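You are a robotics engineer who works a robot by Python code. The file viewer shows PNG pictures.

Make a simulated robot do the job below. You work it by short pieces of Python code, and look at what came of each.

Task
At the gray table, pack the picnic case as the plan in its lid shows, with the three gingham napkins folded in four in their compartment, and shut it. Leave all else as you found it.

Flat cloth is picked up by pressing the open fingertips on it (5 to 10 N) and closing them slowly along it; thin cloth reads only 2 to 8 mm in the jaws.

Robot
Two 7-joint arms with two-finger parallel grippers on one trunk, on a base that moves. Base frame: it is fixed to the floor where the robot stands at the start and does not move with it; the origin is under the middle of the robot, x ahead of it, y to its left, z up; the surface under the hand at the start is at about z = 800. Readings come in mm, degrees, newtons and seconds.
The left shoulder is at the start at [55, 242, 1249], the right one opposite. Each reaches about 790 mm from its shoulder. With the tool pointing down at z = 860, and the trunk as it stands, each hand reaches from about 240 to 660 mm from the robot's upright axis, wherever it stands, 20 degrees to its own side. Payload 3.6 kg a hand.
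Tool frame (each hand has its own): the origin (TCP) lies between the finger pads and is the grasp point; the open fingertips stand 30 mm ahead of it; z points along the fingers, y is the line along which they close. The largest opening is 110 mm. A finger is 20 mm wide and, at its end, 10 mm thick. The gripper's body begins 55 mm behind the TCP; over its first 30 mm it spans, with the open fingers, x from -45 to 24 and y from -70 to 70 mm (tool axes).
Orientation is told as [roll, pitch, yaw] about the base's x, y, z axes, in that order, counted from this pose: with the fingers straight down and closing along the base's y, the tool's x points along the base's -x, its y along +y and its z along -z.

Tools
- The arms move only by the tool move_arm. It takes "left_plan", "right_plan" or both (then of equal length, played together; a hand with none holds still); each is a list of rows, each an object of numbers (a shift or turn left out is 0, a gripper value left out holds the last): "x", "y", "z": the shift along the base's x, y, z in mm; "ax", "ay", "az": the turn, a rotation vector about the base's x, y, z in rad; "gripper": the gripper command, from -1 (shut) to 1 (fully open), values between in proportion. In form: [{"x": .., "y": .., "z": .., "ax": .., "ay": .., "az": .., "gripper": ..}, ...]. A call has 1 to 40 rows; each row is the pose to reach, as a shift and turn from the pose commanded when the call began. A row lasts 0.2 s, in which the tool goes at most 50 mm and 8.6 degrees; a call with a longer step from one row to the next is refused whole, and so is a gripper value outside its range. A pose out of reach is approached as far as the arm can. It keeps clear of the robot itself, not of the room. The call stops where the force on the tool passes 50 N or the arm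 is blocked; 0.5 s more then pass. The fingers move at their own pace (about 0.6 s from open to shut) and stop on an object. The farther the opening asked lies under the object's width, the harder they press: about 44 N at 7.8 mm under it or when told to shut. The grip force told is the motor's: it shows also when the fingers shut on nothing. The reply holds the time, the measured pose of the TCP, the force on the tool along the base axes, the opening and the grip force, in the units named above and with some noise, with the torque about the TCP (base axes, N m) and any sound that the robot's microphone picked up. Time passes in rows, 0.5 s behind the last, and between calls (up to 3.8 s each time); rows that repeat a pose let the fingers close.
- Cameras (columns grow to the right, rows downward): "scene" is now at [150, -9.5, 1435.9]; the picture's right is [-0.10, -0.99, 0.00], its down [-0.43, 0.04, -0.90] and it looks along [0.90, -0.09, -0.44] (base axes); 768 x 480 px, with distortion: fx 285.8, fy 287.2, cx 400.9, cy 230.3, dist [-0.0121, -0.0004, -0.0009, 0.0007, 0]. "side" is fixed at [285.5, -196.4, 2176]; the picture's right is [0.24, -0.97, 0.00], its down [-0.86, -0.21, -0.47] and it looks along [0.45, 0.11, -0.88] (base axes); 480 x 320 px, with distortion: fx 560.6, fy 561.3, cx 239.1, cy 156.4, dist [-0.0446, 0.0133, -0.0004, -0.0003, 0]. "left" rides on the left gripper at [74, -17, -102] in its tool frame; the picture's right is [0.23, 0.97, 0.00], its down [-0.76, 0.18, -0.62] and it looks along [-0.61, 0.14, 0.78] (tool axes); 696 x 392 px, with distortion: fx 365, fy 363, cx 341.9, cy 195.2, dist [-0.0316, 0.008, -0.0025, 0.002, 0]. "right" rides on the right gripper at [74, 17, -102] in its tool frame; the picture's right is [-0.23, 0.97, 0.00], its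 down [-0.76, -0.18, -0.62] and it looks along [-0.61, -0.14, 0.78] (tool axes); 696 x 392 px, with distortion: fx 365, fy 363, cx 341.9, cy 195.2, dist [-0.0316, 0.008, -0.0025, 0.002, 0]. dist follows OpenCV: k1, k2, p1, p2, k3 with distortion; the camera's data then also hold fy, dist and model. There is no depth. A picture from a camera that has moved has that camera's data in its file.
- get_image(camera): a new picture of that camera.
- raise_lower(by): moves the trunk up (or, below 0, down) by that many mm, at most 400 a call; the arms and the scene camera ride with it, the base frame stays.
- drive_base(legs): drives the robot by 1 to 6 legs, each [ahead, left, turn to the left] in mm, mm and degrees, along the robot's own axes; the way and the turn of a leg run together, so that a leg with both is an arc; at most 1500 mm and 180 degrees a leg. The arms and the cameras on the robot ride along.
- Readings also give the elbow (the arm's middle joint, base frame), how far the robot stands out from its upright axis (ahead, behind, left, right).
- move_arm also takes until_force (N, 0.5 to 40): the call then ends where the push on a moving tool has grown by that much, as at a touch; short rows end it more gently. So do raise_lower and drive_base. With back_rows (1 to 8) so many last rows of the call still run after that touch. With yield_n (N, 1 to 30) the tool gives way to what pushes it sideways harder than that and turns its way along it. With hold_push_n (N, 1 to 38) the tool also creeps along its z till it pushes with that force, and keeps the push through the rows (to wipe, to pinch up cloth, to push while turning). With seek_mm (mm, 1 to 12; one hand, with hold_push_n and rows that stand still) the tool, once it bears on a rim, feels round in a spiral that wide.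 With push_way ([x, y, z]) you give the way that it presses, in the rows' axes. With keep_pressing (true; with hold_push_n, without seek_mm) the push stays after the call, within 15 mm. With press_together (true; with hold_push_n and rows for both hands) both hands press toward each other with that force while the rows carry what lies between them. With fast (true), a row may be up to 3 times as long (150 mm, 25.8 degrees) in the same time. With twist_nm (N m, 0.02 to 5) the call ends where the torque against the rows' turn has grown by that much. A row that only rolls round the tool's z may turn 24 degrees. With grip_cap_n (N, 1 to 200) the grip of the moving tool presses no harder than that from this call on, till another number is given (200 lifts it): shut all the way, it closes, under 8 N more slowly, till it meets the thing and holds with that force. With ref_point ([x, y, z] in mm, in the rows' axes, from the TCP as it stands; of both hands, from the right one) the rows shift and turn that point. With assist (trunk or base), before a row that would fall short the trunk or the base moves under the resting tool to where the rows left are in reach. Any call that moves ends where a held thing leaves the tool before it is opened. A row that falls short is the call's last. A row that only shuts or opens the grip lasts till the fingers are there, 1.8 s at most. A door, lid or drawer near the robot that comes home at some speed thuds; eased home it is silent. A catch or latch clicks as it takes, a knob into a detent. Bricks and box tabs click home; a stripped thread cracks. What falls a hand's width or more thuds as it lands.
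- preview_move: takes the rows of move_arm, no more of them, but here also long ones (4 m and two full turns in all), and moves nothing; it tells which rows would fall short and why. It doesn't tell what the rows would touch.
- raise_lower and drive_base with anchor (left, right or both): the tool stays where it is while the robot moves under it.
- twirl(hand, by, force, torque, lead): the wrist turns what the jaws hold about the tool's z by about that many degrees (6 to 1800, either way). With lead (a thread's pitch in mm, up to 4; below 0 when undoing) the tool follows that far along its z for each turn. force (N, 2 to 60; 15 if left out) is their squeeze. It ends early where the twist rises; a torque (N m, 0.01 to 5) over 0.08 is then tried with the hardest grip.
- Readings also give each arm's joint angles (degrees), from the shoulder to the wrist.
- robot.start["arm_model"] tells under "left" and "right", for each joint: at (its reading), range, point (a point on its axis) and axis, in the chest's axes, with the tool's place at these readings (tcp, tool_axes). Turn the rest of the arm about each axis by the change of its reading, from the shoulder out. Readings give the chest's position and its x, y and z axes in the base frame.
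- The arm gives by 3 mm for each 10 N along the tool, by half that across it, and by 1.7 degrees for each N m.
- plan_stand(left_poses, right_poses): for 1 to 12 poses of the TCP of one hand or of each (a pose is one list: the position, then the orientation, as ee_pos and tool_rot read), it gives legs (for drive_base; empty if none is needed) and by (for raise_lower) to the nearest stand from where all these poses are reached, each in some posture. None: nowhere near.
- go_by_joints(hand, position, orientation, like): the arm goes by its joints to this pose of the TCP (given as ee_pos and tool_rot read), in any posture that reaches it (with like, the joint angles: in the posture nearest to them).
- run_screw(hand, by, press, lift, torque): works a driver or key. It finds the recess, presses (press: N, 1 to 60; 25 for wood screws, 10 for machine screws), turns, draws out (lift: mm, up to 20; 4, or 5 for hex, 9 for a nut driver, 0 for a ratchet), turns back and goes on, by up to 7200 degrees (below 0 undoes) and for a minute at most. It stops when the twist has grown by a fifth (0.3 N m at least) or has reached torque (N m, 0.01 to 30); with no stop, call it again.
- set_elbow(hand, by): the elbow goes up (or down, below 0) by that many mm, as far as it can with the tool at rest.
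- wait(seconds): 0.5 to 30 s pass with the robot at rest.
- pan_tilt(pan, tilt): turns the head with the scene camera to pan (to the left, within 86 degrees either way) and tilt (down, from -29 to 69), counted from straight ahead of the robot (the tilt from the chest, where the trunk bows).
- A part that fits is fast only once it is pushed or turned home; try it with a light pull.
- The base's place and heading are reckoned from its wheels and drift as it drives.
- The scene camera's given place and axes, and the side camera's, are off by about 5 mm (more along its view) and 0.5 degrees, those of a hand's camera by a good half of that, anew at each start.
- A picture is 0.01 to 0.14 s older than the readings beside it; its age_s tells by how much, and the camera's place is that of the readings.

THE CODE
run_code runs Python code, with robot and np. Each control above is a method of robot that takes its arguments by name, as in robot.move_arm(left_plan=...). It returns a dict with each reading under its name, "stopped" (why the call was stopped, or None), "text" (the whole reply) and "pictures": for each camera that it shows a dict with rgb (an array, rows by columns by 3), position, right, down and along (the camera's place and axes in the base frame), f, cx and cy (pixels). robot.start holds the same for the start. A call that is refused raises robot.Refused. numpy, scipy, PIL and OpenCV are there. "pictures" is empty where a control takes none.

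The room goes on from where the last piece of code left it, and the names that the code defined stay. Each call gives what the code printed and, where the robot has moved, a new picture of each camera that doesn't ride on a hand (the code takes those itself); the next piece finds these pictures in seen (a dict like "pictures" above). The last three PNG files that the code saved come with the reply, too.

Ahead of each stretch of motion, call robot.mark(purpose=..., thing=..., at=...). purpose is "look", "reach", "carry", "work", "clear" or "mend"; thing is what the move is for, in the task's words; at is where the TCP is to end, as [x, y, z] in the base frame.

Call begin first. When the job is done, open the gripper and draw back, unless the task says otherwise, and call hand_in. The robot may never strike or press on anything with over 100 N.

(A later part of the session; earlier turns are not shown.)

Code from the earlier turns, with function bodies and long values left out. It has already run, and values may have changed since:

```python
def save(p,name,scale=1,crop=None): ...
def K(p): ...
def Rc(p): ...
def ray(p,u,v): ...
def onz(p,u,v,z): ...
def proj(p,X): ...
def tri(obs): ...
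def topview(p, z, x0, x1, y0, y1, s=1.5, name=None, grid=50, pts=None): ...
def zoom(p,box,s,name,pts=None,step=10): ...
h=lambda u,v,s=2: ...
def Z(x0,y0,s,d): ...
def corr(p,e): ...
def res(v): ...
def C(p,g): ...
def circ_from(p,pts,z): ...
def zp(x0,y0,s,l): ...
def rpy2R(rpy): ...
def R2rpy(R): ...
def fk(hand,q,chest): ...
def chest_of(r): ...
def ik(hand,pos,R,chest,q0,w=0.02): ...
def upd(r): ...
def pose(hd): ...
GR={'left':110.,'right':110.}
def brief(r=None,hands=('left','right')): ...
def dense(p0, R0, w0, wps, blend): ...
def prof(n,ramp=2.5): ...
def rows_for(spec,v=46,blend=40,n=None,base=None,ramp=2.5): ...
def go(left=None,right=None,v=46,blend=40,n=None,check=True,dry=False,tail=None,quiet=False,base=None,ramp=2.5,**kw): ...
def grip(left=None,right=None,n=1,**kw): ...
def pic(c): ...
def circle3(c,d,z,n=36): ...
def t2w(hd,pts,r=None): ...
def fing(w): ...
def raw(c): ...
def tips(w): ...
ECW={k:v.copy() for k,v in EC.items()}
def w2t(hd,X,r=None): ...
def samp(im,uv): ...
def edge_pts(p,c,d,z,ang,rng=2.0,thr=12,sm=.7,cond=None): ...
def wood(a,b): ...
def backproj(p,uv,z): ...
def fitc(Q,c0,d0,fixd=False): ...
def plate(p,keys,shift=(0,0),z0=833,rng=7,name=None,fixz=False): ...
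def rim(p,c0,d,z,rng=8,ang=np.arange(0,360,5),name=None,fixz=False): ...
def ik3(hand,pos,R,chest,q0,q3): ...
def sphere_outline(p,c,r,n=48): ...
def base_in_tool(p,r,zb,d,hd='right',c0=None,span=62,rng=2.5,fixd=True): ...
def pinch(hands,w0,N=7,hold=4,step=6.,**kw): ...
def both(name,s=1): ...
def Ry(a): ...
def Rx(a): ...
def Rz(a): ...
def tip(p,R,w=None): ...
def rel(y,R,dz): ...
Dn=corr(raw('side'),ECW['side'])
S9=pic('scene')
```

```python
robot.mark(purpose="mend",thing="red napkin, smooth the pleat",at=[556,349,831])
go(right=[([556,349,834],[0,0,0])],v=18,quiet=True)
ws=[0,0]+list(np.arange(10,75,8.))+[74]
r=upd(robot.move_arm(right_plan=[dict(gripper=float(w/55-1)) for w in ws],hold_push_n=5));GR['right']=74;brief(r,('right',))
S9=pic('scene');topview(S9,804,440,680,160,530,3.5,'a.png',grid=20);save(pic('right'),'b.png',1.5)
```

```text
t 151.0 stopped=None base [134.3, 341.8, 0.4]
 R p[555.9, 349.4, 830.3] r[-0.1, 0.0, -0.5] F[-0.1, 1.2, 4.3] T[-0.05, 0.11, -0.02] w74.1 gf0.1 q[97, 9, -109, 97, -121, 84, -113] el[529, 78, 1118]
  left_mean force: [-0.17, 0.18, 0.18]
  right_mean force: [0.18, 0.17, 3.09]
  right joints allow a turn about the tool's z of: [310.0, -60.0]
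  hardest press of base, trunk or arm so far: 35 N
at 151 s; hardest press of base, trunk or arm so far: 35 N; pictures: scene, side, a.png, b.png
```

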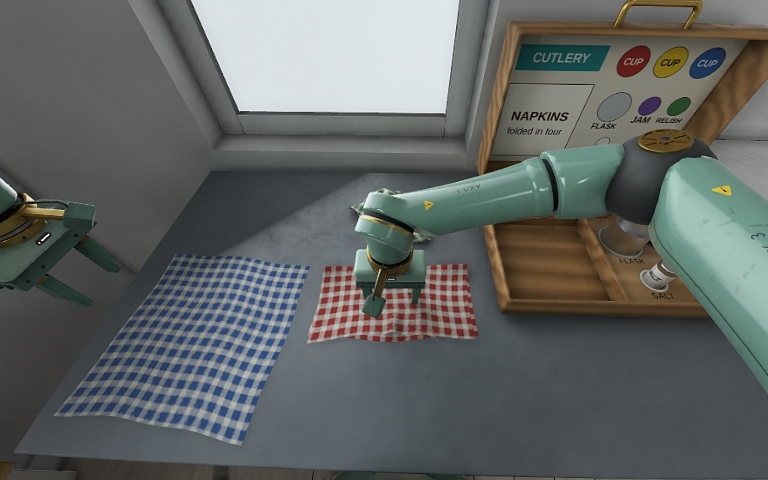

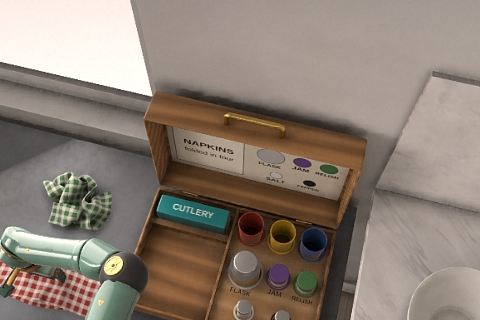

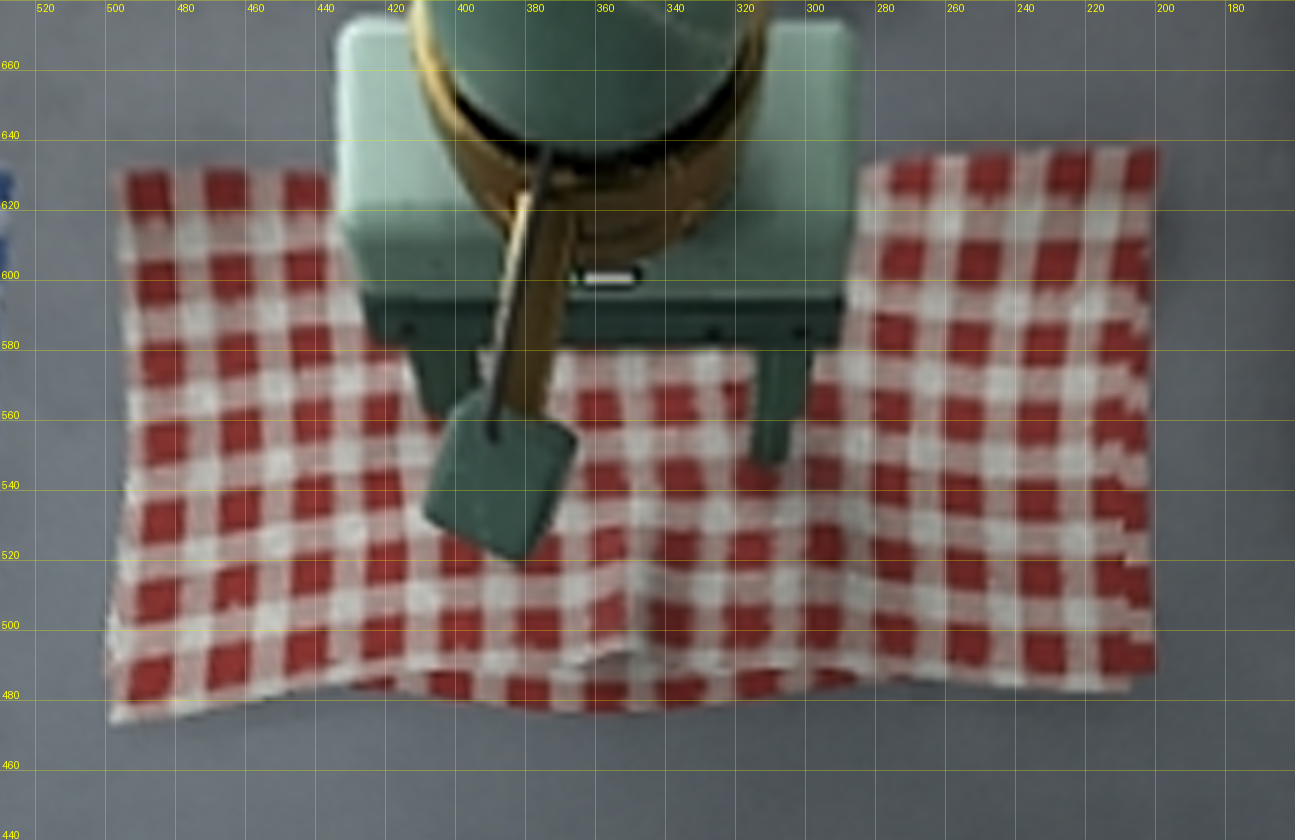

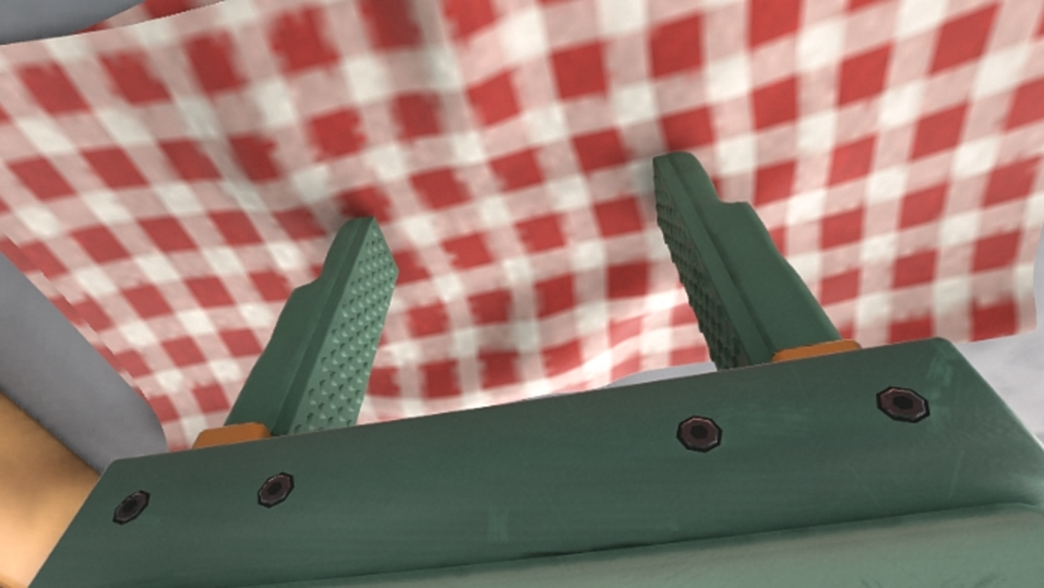

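```python
robot.mark(purpose="reach",thing="red napkin, right end of the strip",at=[556,215,832])
R0_=rpy2R([0,0,0]);Rp=Rx(3)@R0_
go(right=[([556,349,870],R0_,70),tip([556,215,840],Rp,50),tip([556,215,808],Rp,50)],blend=22,v=40)
Ra=pic('right');topview(Ra,802,500,660,140,320,4,'a.png',grid=20)
```

```text
t 153.0 stopped=None base [134.3, 341.7, 0.4]
 R p[555.5, 212.7, 836.3] r[3.3, 0.3, 0.1] F[0.2, 0.2, 0.7] T[-0.03, 0.03, 0.01] w49.1 gf0.1 q[100, 35, -113, 114, -122, 78, -120] el[490, -59, 1134]
  right joints allow a turn about the tool's z of: [320.0, -60.0]
  hardest press of base, trunk or arm so far: 35 N
at 153 s; hardest press of base, trunk or arm so far: 35 N; pictures: scene, side, a.png
```

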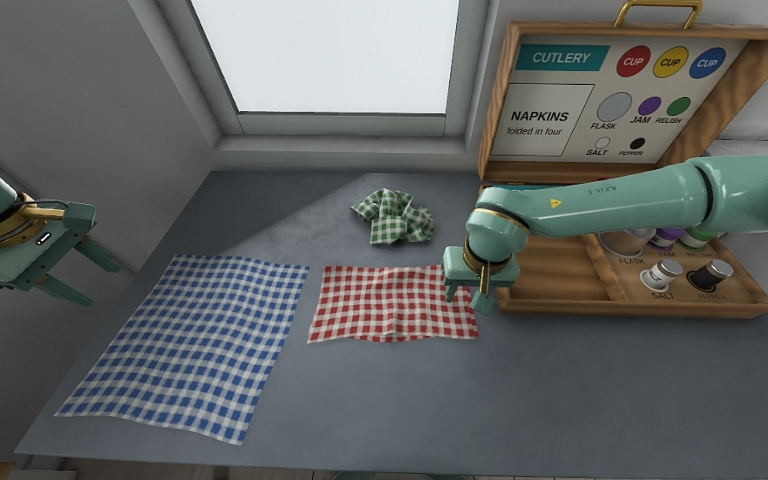

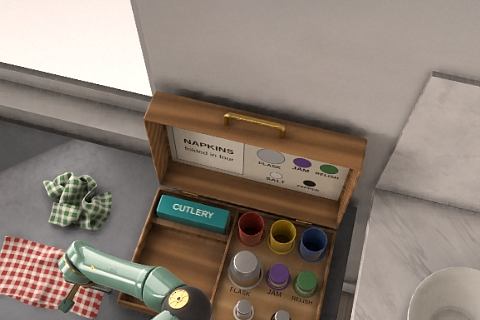

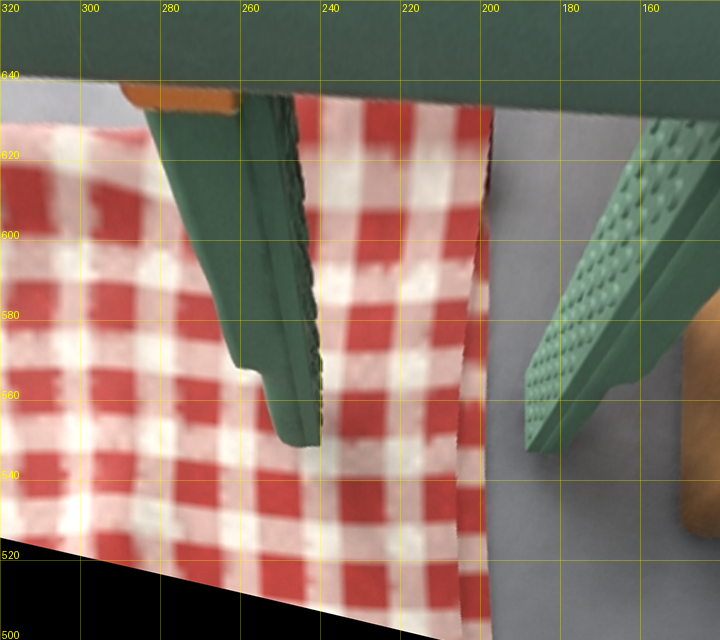

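```python
def plough(hd,w0,d,N=7,hold=3,step=6.):
    ws=[w0]*hold+list(np.arange(w0-step,6,-step))+[0,0,0];d=np.array(d,float)
    rows=[dict(x=float(d[0]*(w0-max(w,2))/2),y=float(d[1]*(w0-max(w,2))/2),gripper=float(w/55-1)) for w in ws]
    r=upd(robot.move_arm(**{hd+'_plan':rows},hold_push_n=N));GR[hd]=0;brief(r,(hd,));return r
robot.mark(purpose="work",thing="red napkin",at=[556,238,831])
plough('right',50,(0,1))
S9=pic('scene');topview(S9,804,440,680,160,530,3.5,'a.png',grid=20);save(pic('right'),'b.png',1.5)
```

```text
t 155.8 stopped=None base [134.3, 341.7, 0.4]
 R p[556.1, 236.7, 830.5] r[3.1, 0.1, 0.3] F[0.1, -1.7, 6.9] T[-0.03, 0.07, 0.0] w1.9 gf31.9 q[98, 30, -112, 112, -122, 78, -118] el[501, -37, 1128]
  left_mean force: [-0.31, 0.15, 0.16]
  right_mean force: [0.02, -1.76, 6.91]
  right joints allow a turn about the tool's z of: [320.0, -60.0]
  hardest press of base, trunk or arm so far: 35 N
at 156 s; hardest press of base, trunk or arm so far: 35 N; pictures: scene, side, a.png, b.png
```

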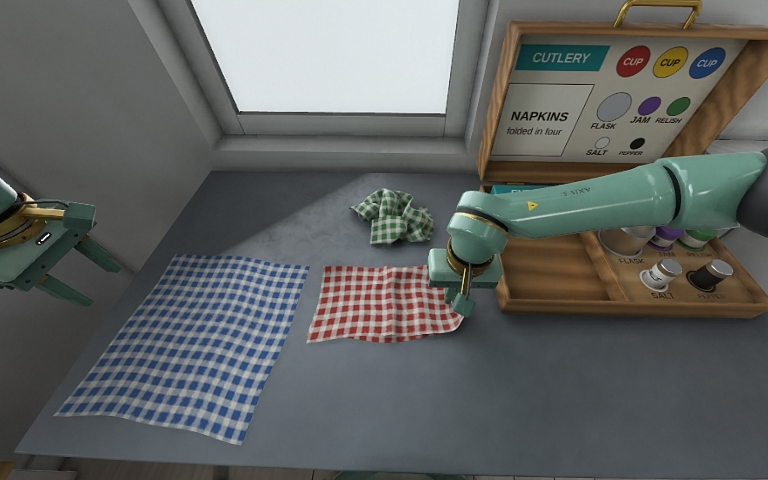

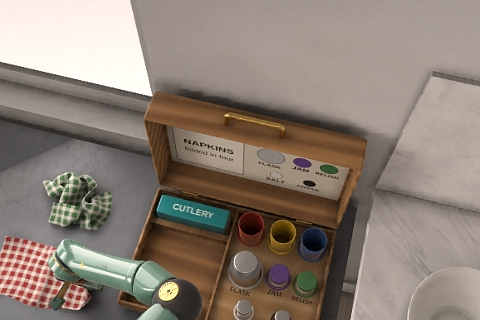

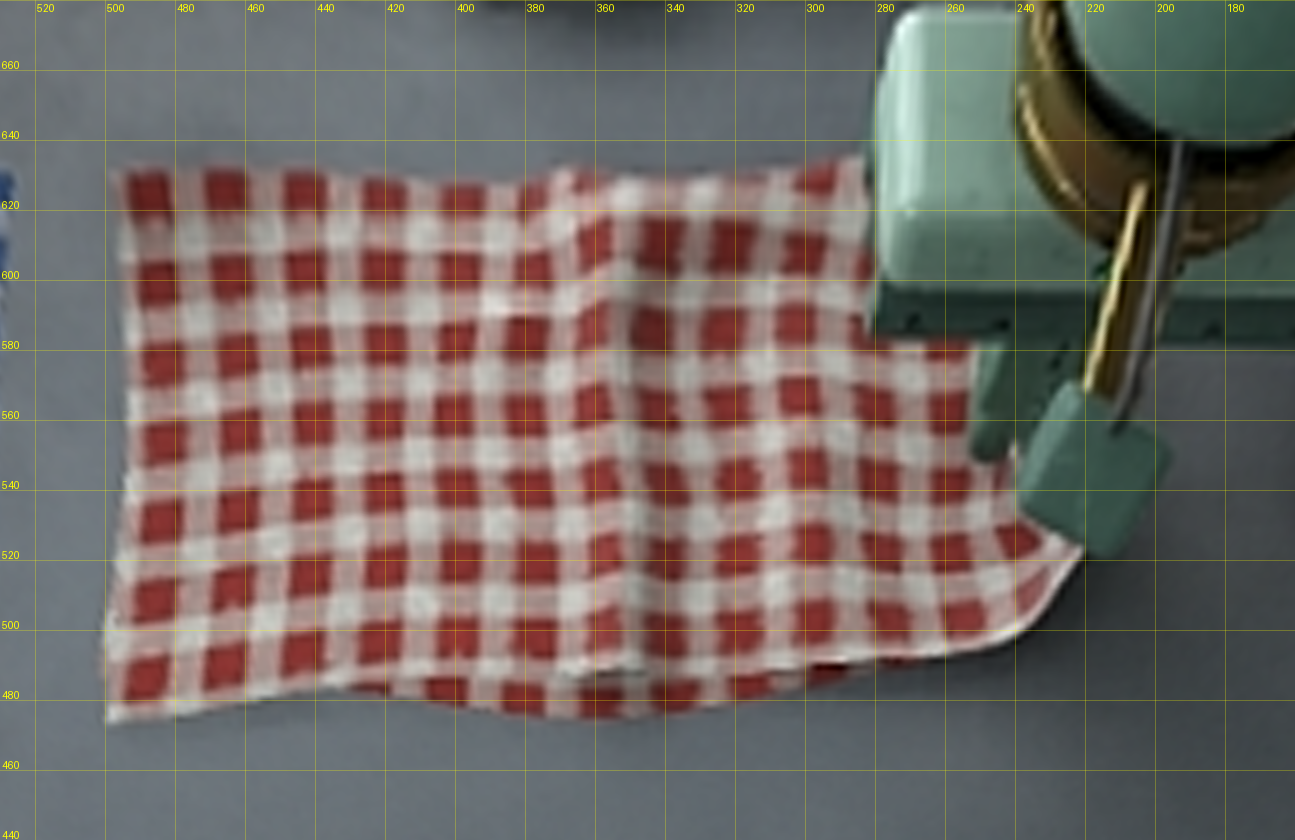

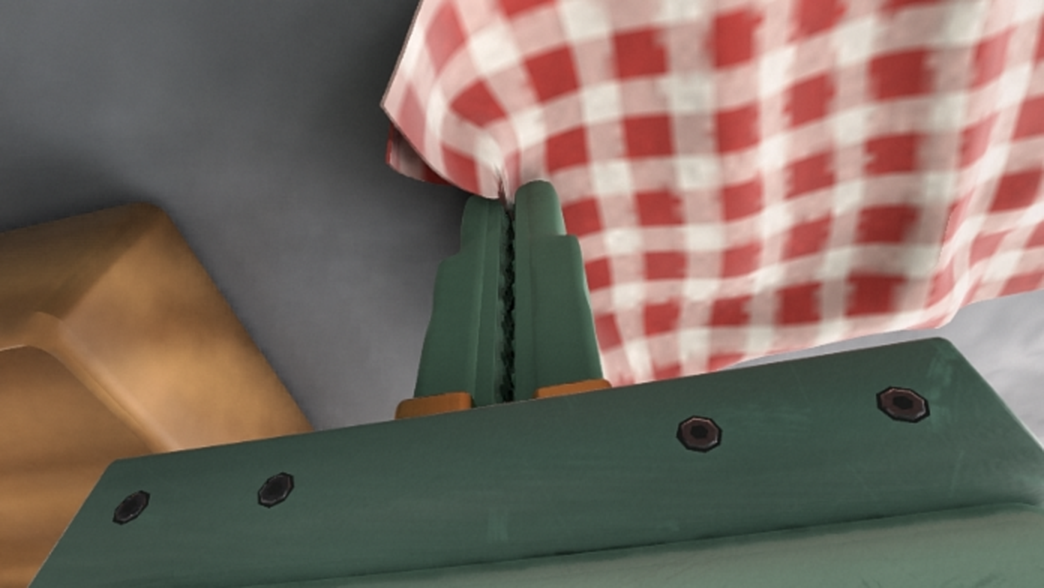

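```python
robot.mark(purpose="carry",thing="red napkin",at=[600,280,1140])
go(right=[([556,250,880],R0_),([560,320,1010],None),([600,290,1142],[0,0,-10])],v=32,blend=50)
S9=pic('scene');zoom(S9,(280,90,560,370),4,'a.png');both('b.png',1.1)
```

```text
t 158.9 stopped=None base [134.3, 341.8, 0.4]
 R p[599.6, 290.2, 1138.9] r[0.0, 0.3, -9.9] F[0.3, -0.2, 0.1] T[0.02, 0.03, 0.02] w1.9 gf32.1 q[132, 18, -98, 90, -97, 112, -136] el[481, 27, 1305]
  right joints allow a turn about the tool's z of: [330.0, -30.0]
  hardest press of base, trunk or arm so far: 35 N
at 160 s; hardest press of base, trunk or arm so far: 35 N; pictures: scene, side, a.png, b.png
```

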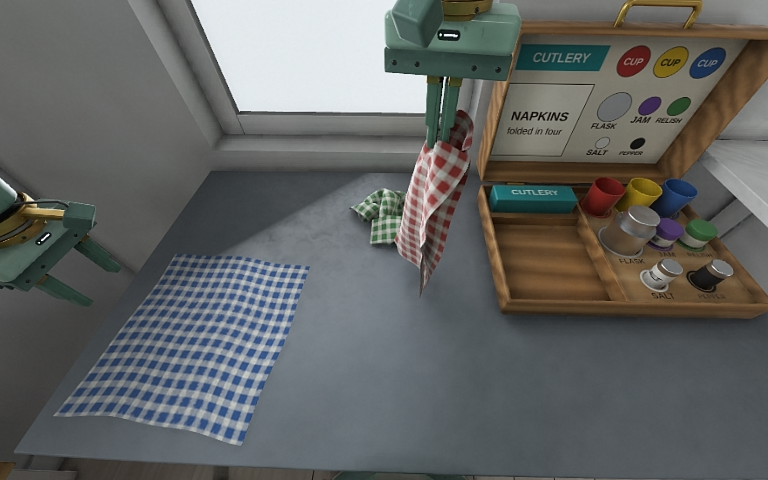

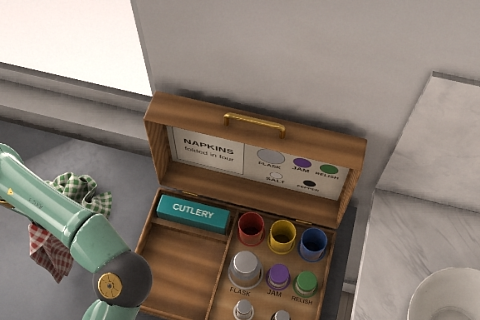

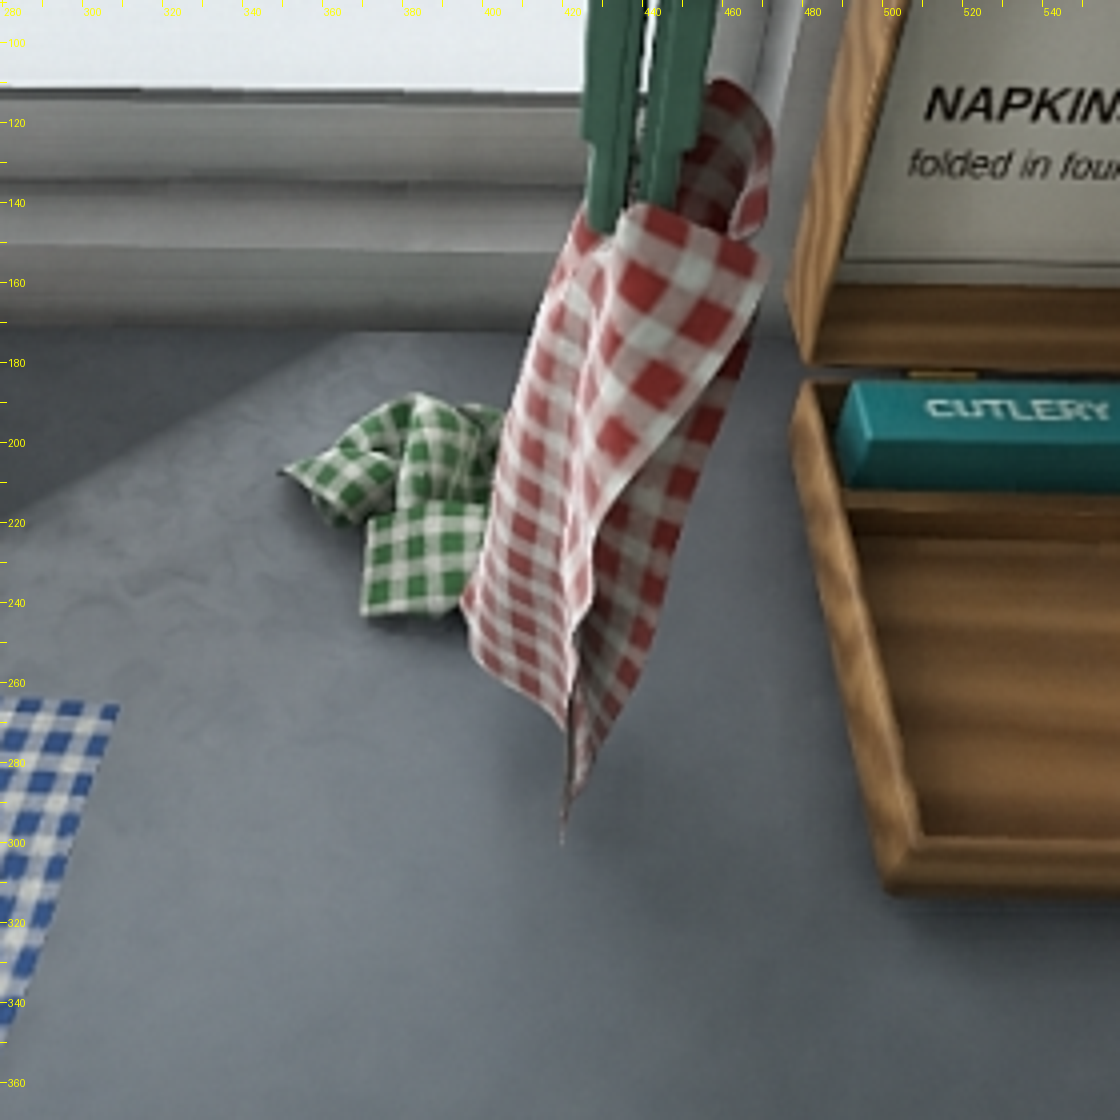

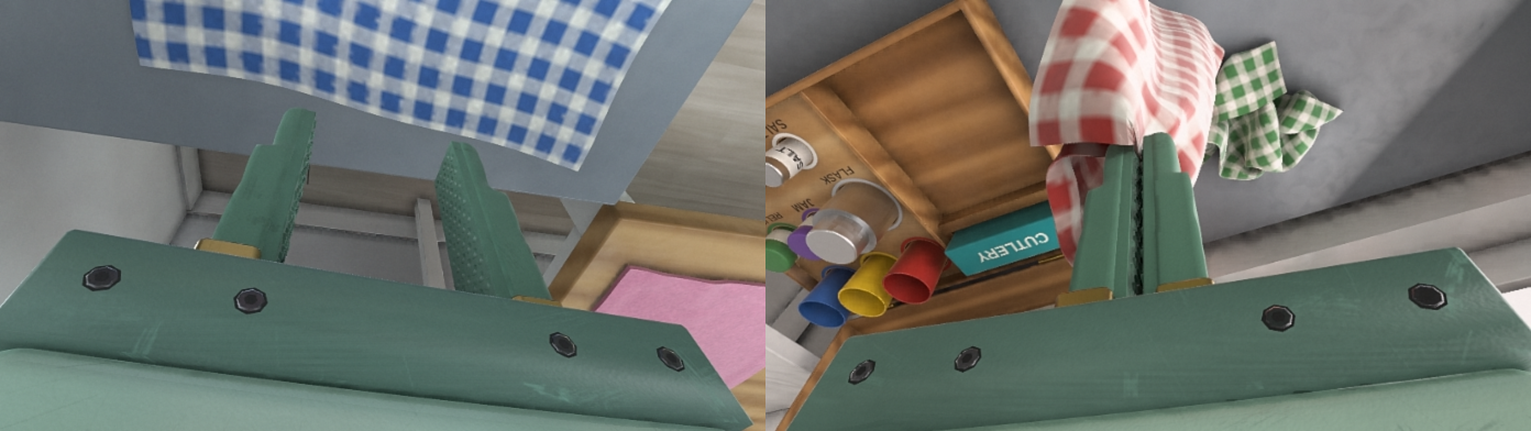

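```python
Dn=corr(raw('side'),ECW['side']);zoom(Dn,(0,200,110,300),9,'a.png');zoom(pic('right'),(230,0,450,160),5,'b.png')
for z in (830,850,870): print(z,[onz(S9,u,v,z).round(0) for u,v in zp(280,90,4,[(562,843),(478,660),(460,602)])])
```

```text
830 [array([541., 301., 830.]), array([642., 340., 830.]), array([679., 350., 830.])]
850 [array([531., 303., 850.]), array([628., 340., 850.]), array([663., 349., 850.])]
870 [array([521., 304., 870.]), array([613., 340., 870.]), array([647., 349., 870.])]
at 160 s; hardest press of base, trunk or arm so far: 35 N; pictures: a.png, b.png
```

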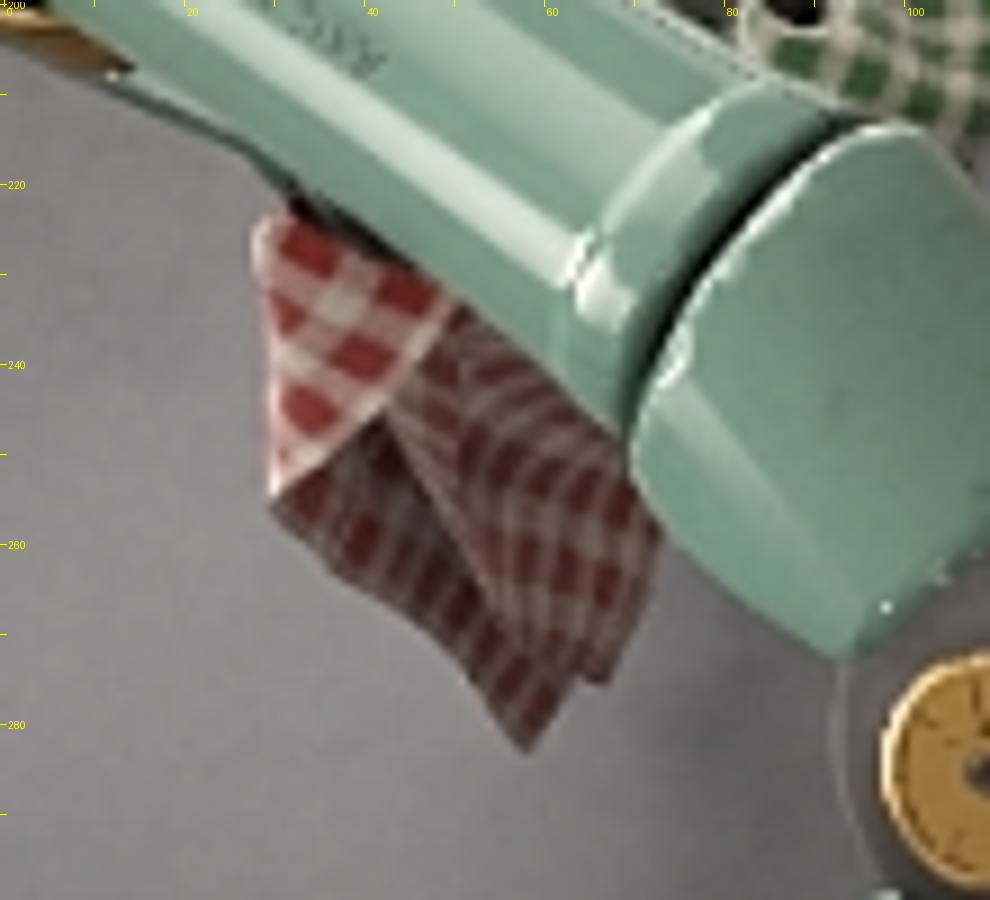

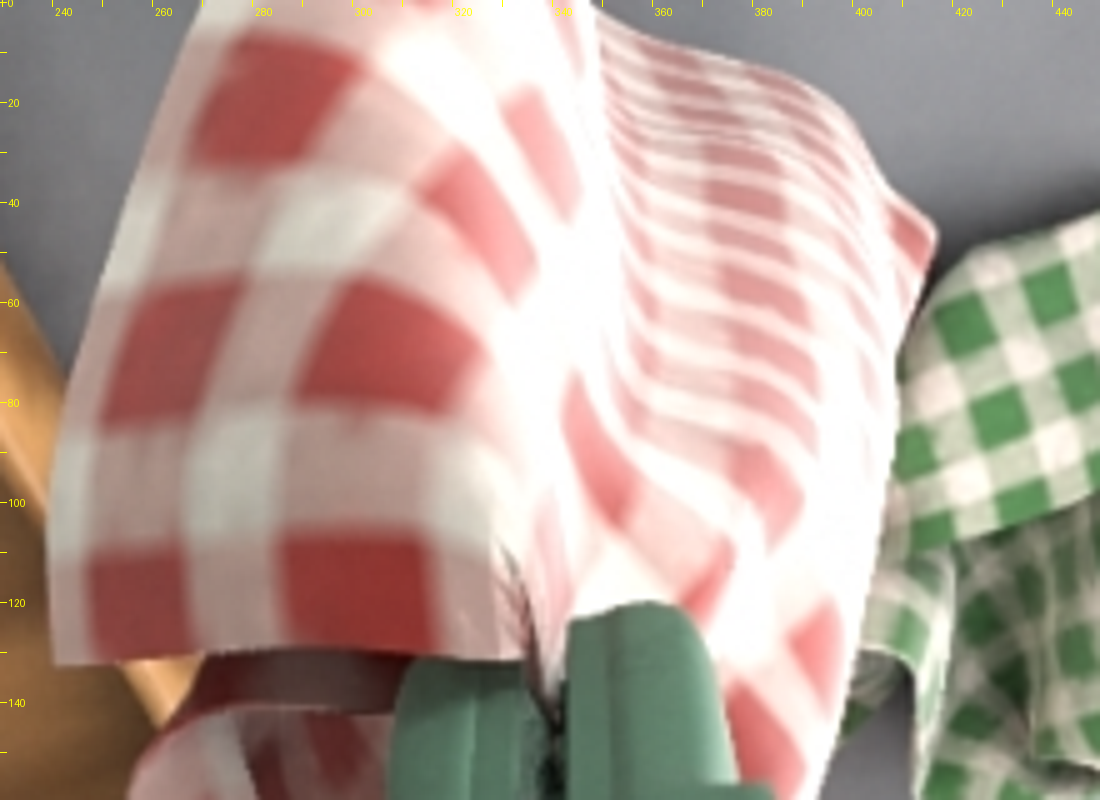

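```python
robot.mark(purpose="carry",thing="red napkin",at=[637,60,850])
go(right=[([625,130,1158],[0,0,-25]),([626,72,1150],[0,0,-30]),([626,72,1110],None)],v=24,blend=25)
S9=pic('scene');zoom(S9,(440,100,680,340),4,'a.png');Dn=corr(raw('side'),ECW['side']);zoom(Dn,(100,170,260,320),6,'b.png')
```

```text
t 163.0 stopped=None base [134.3, 341.8, 0.4]
 R p[626.3, 71.9, 1110.5] r[0.0, -0.3, -30.1] F[0.4, -0.2, 0.0] T[0.02, 0.05, 0.02] w1.9 gf32.5 q[136, 49, -111, 99, -105, 114, -141] el[410, -119, 1272]
  right joints allow a turn about the tool's z of: [340.0, -30.0]
  hardest press of base, trunk or arm so far: 35 N
at 164 s; hardest press of base, trunk or arm so far: 35 N; pictures: scene, side, a.png, b.png
```

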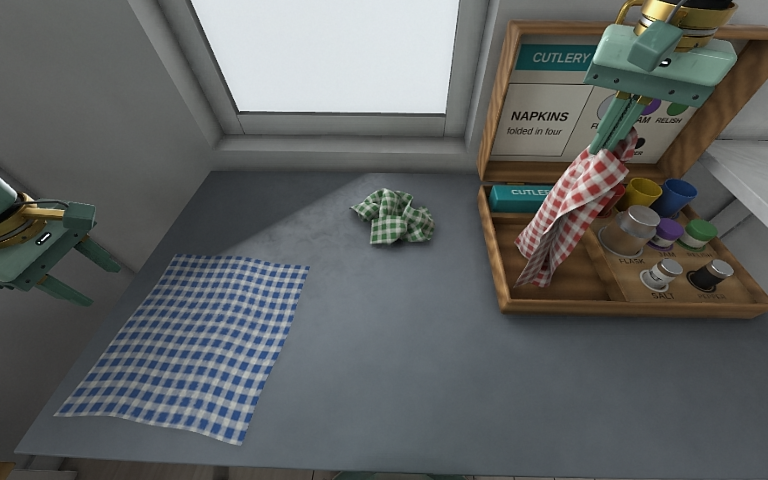

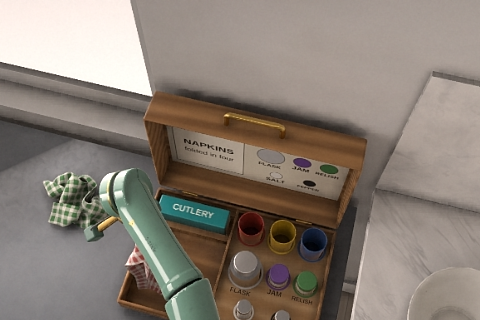

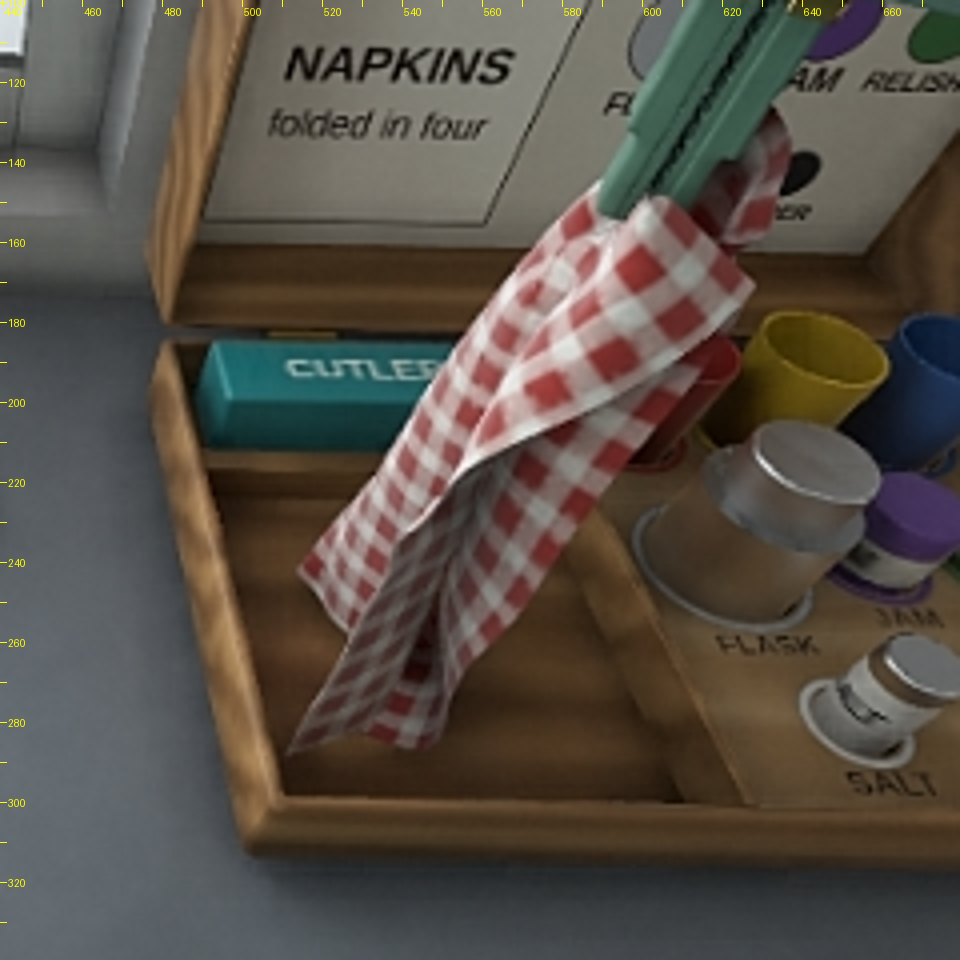

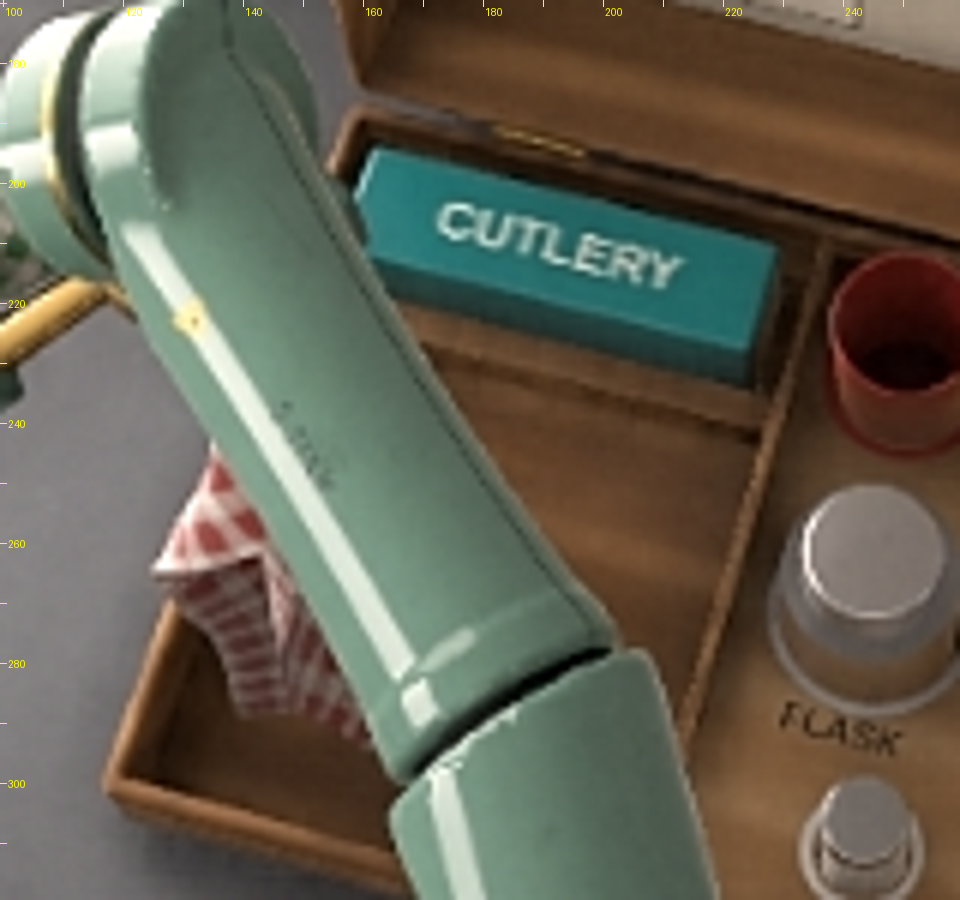

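```python
robot.mark(purpose="work",thing="red napkin",at=[637,-52,975])
go(right=[([628,40,1092],[0,0,-27]),([634,-15,1040],[0,0,-14]),([637,-52,978],[0,0,-3])],v=16,blend=25)
S9=pic('scene');zoom(S9,(440,140,700,340),5,'a.png');both('b.png',1.1)
```

```text
NOT MOVED: right hand would fall short: row 13, 14 (row 13: joint 3, 7 at its end (1 is at the shoulder); short by 6.0 mm and 1.0 degrees; another posture of the arm reaches the last pose; with assist the robot looks for a place from which the rows are in reach)
Traceback (most recent call last):
  File "code71", line 3, in <module>
    go(right=[([628,40,1092],[0,0,-27]),([634,-15,1040],[0,0,-14]),([637,-52,978],[0,0,-3])],v=16,blend=25)
    ~~^^^^^^^^^^^^^^^^^^^^^^^^^^^^^^^^^^^^^^^^^^^^^^^^^^^^^^^^^^^^^^^^^^^^^^^^^^^^^^^^^^^^^^^^^^^^^^^^^^^^^
  File "code11", line 62, in go
    print('NOT MOVED:',pv['text']);raise RuntimeError('short')
                                   ^^^^^^^^^^^^^^^^^^^^^^^^^^^
RuntimeError: short
at 165 s; hardest press of base, trunk or arm so far: 35 N; pictures: scene, side
```

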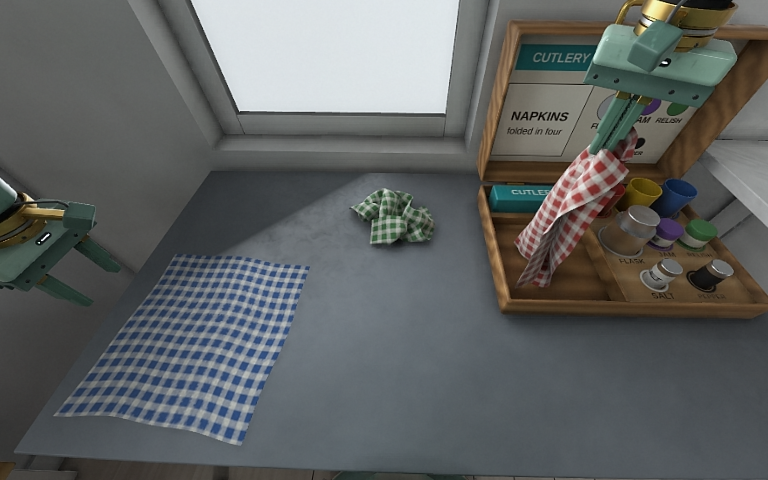

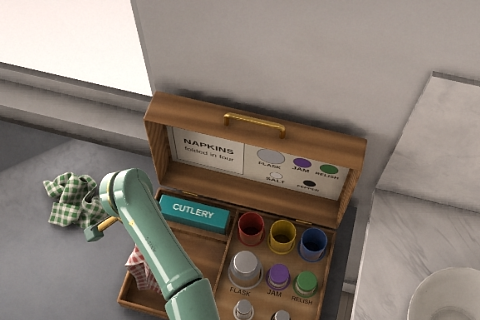

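```python
go(right=[([628,40,1092],[0,0,-28]),([634,-15,1040],[0,0,-20]),([637,-52,978],[0,0,-14])],v=16,blend=25)
S9=pic('scene');zoom(S9,(440,140,700,340),5,'a.png');both('b.png',1.1)
```

```text
t 167.9 stopped=None base [134.3, 341.8, 0.4]
 R p[636.5, -51.9, 978.0] r[-0.1, 0.1, -14.1] F[0.2, 0.1, 0.5] T[-0.01, 0.02, -0.02] w1.9 gf32.4 q[124, 63, -119, 96, -110, 99, -166] el[375, -170, 1203]
  right joints allow a turn about the tool's z of: [360.0, 0.0]
  hardest press of base, trunk or arm so far: 35 N
at 168 s; hardest press of base, trunk or arm so far: 35 N; pictures: scene, side, a.png, b.png
```

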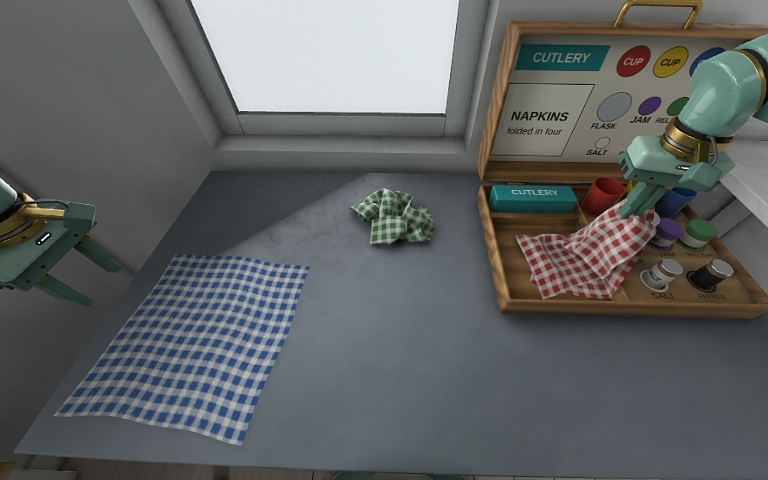

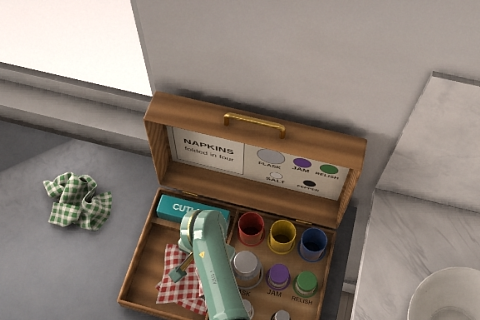

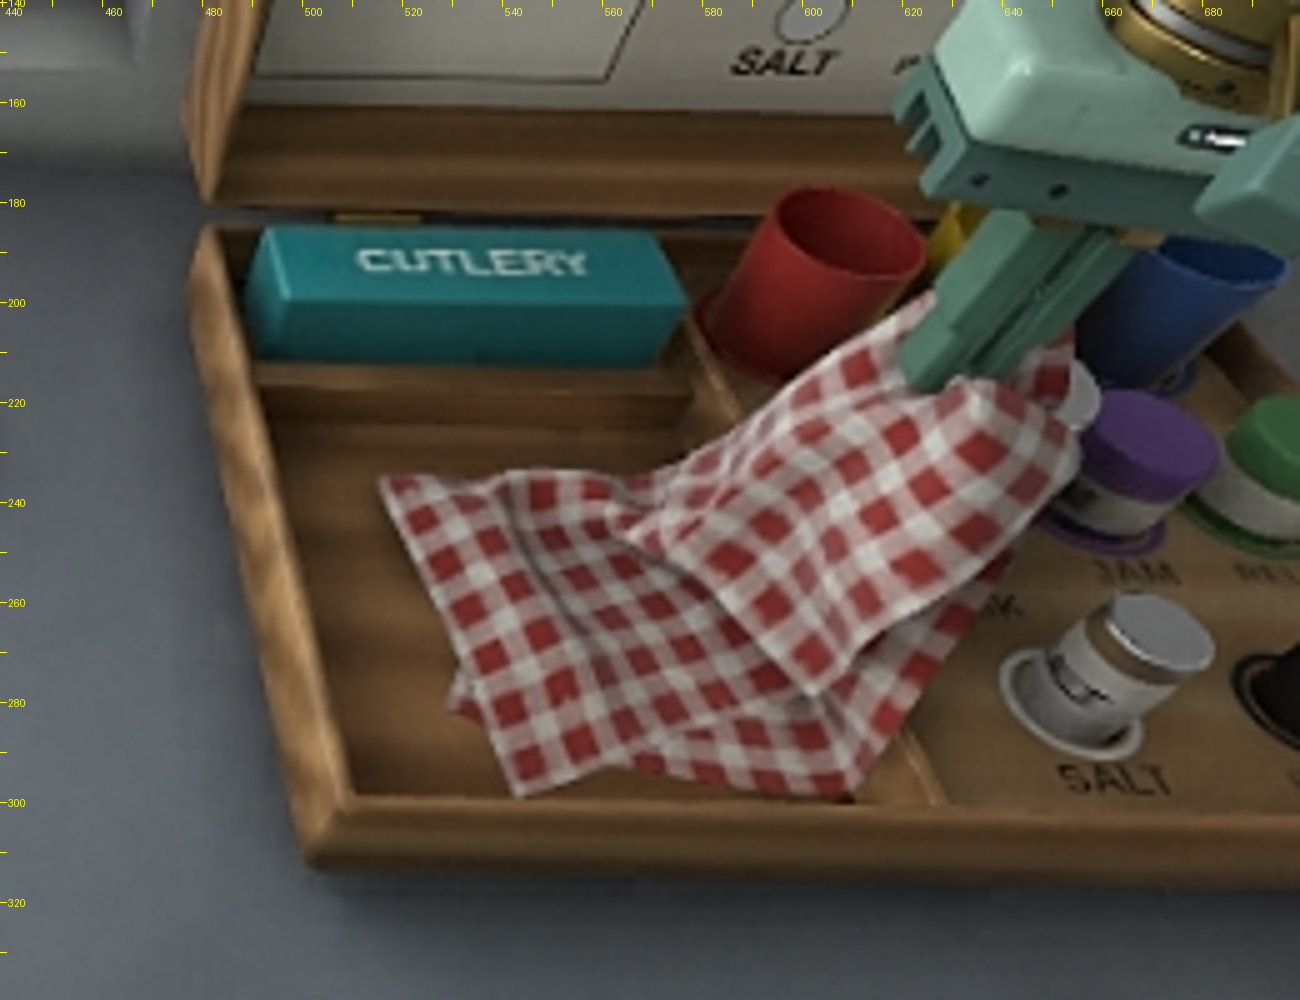

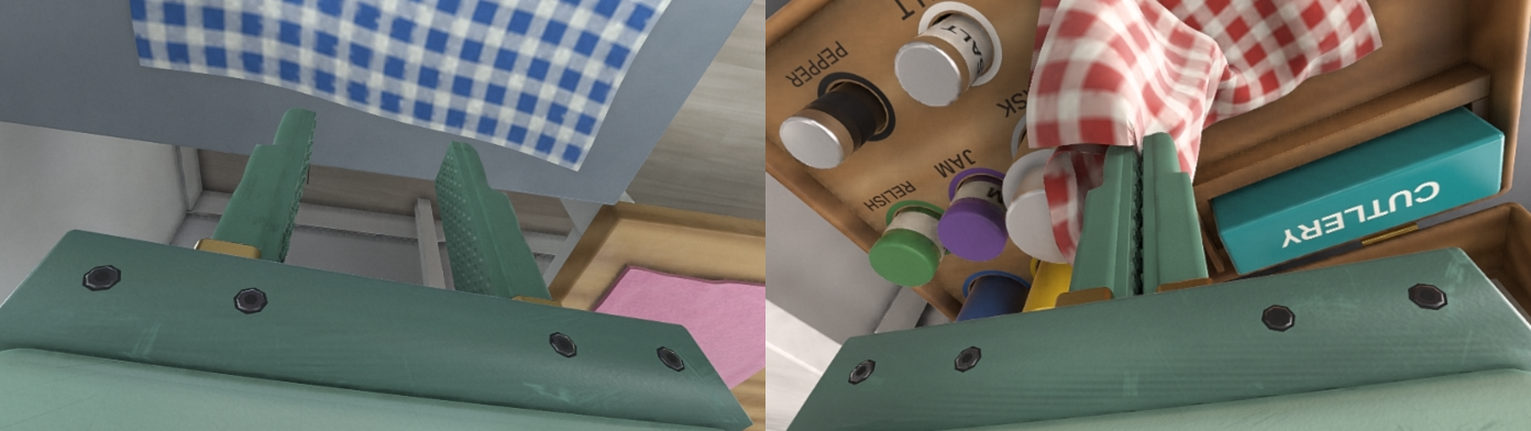

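```python
topview(S9,810,500,780,-120,170,4,'a.png',grid=20)
Dn=corr(raw('side'),ECW['side']);zoom(Dn,(120,200,260,320),7,'b.png')
```

```text
at 168 s; hardest press of base, trunk or arm so far: 35 N; pictures: a.png, b.png
```

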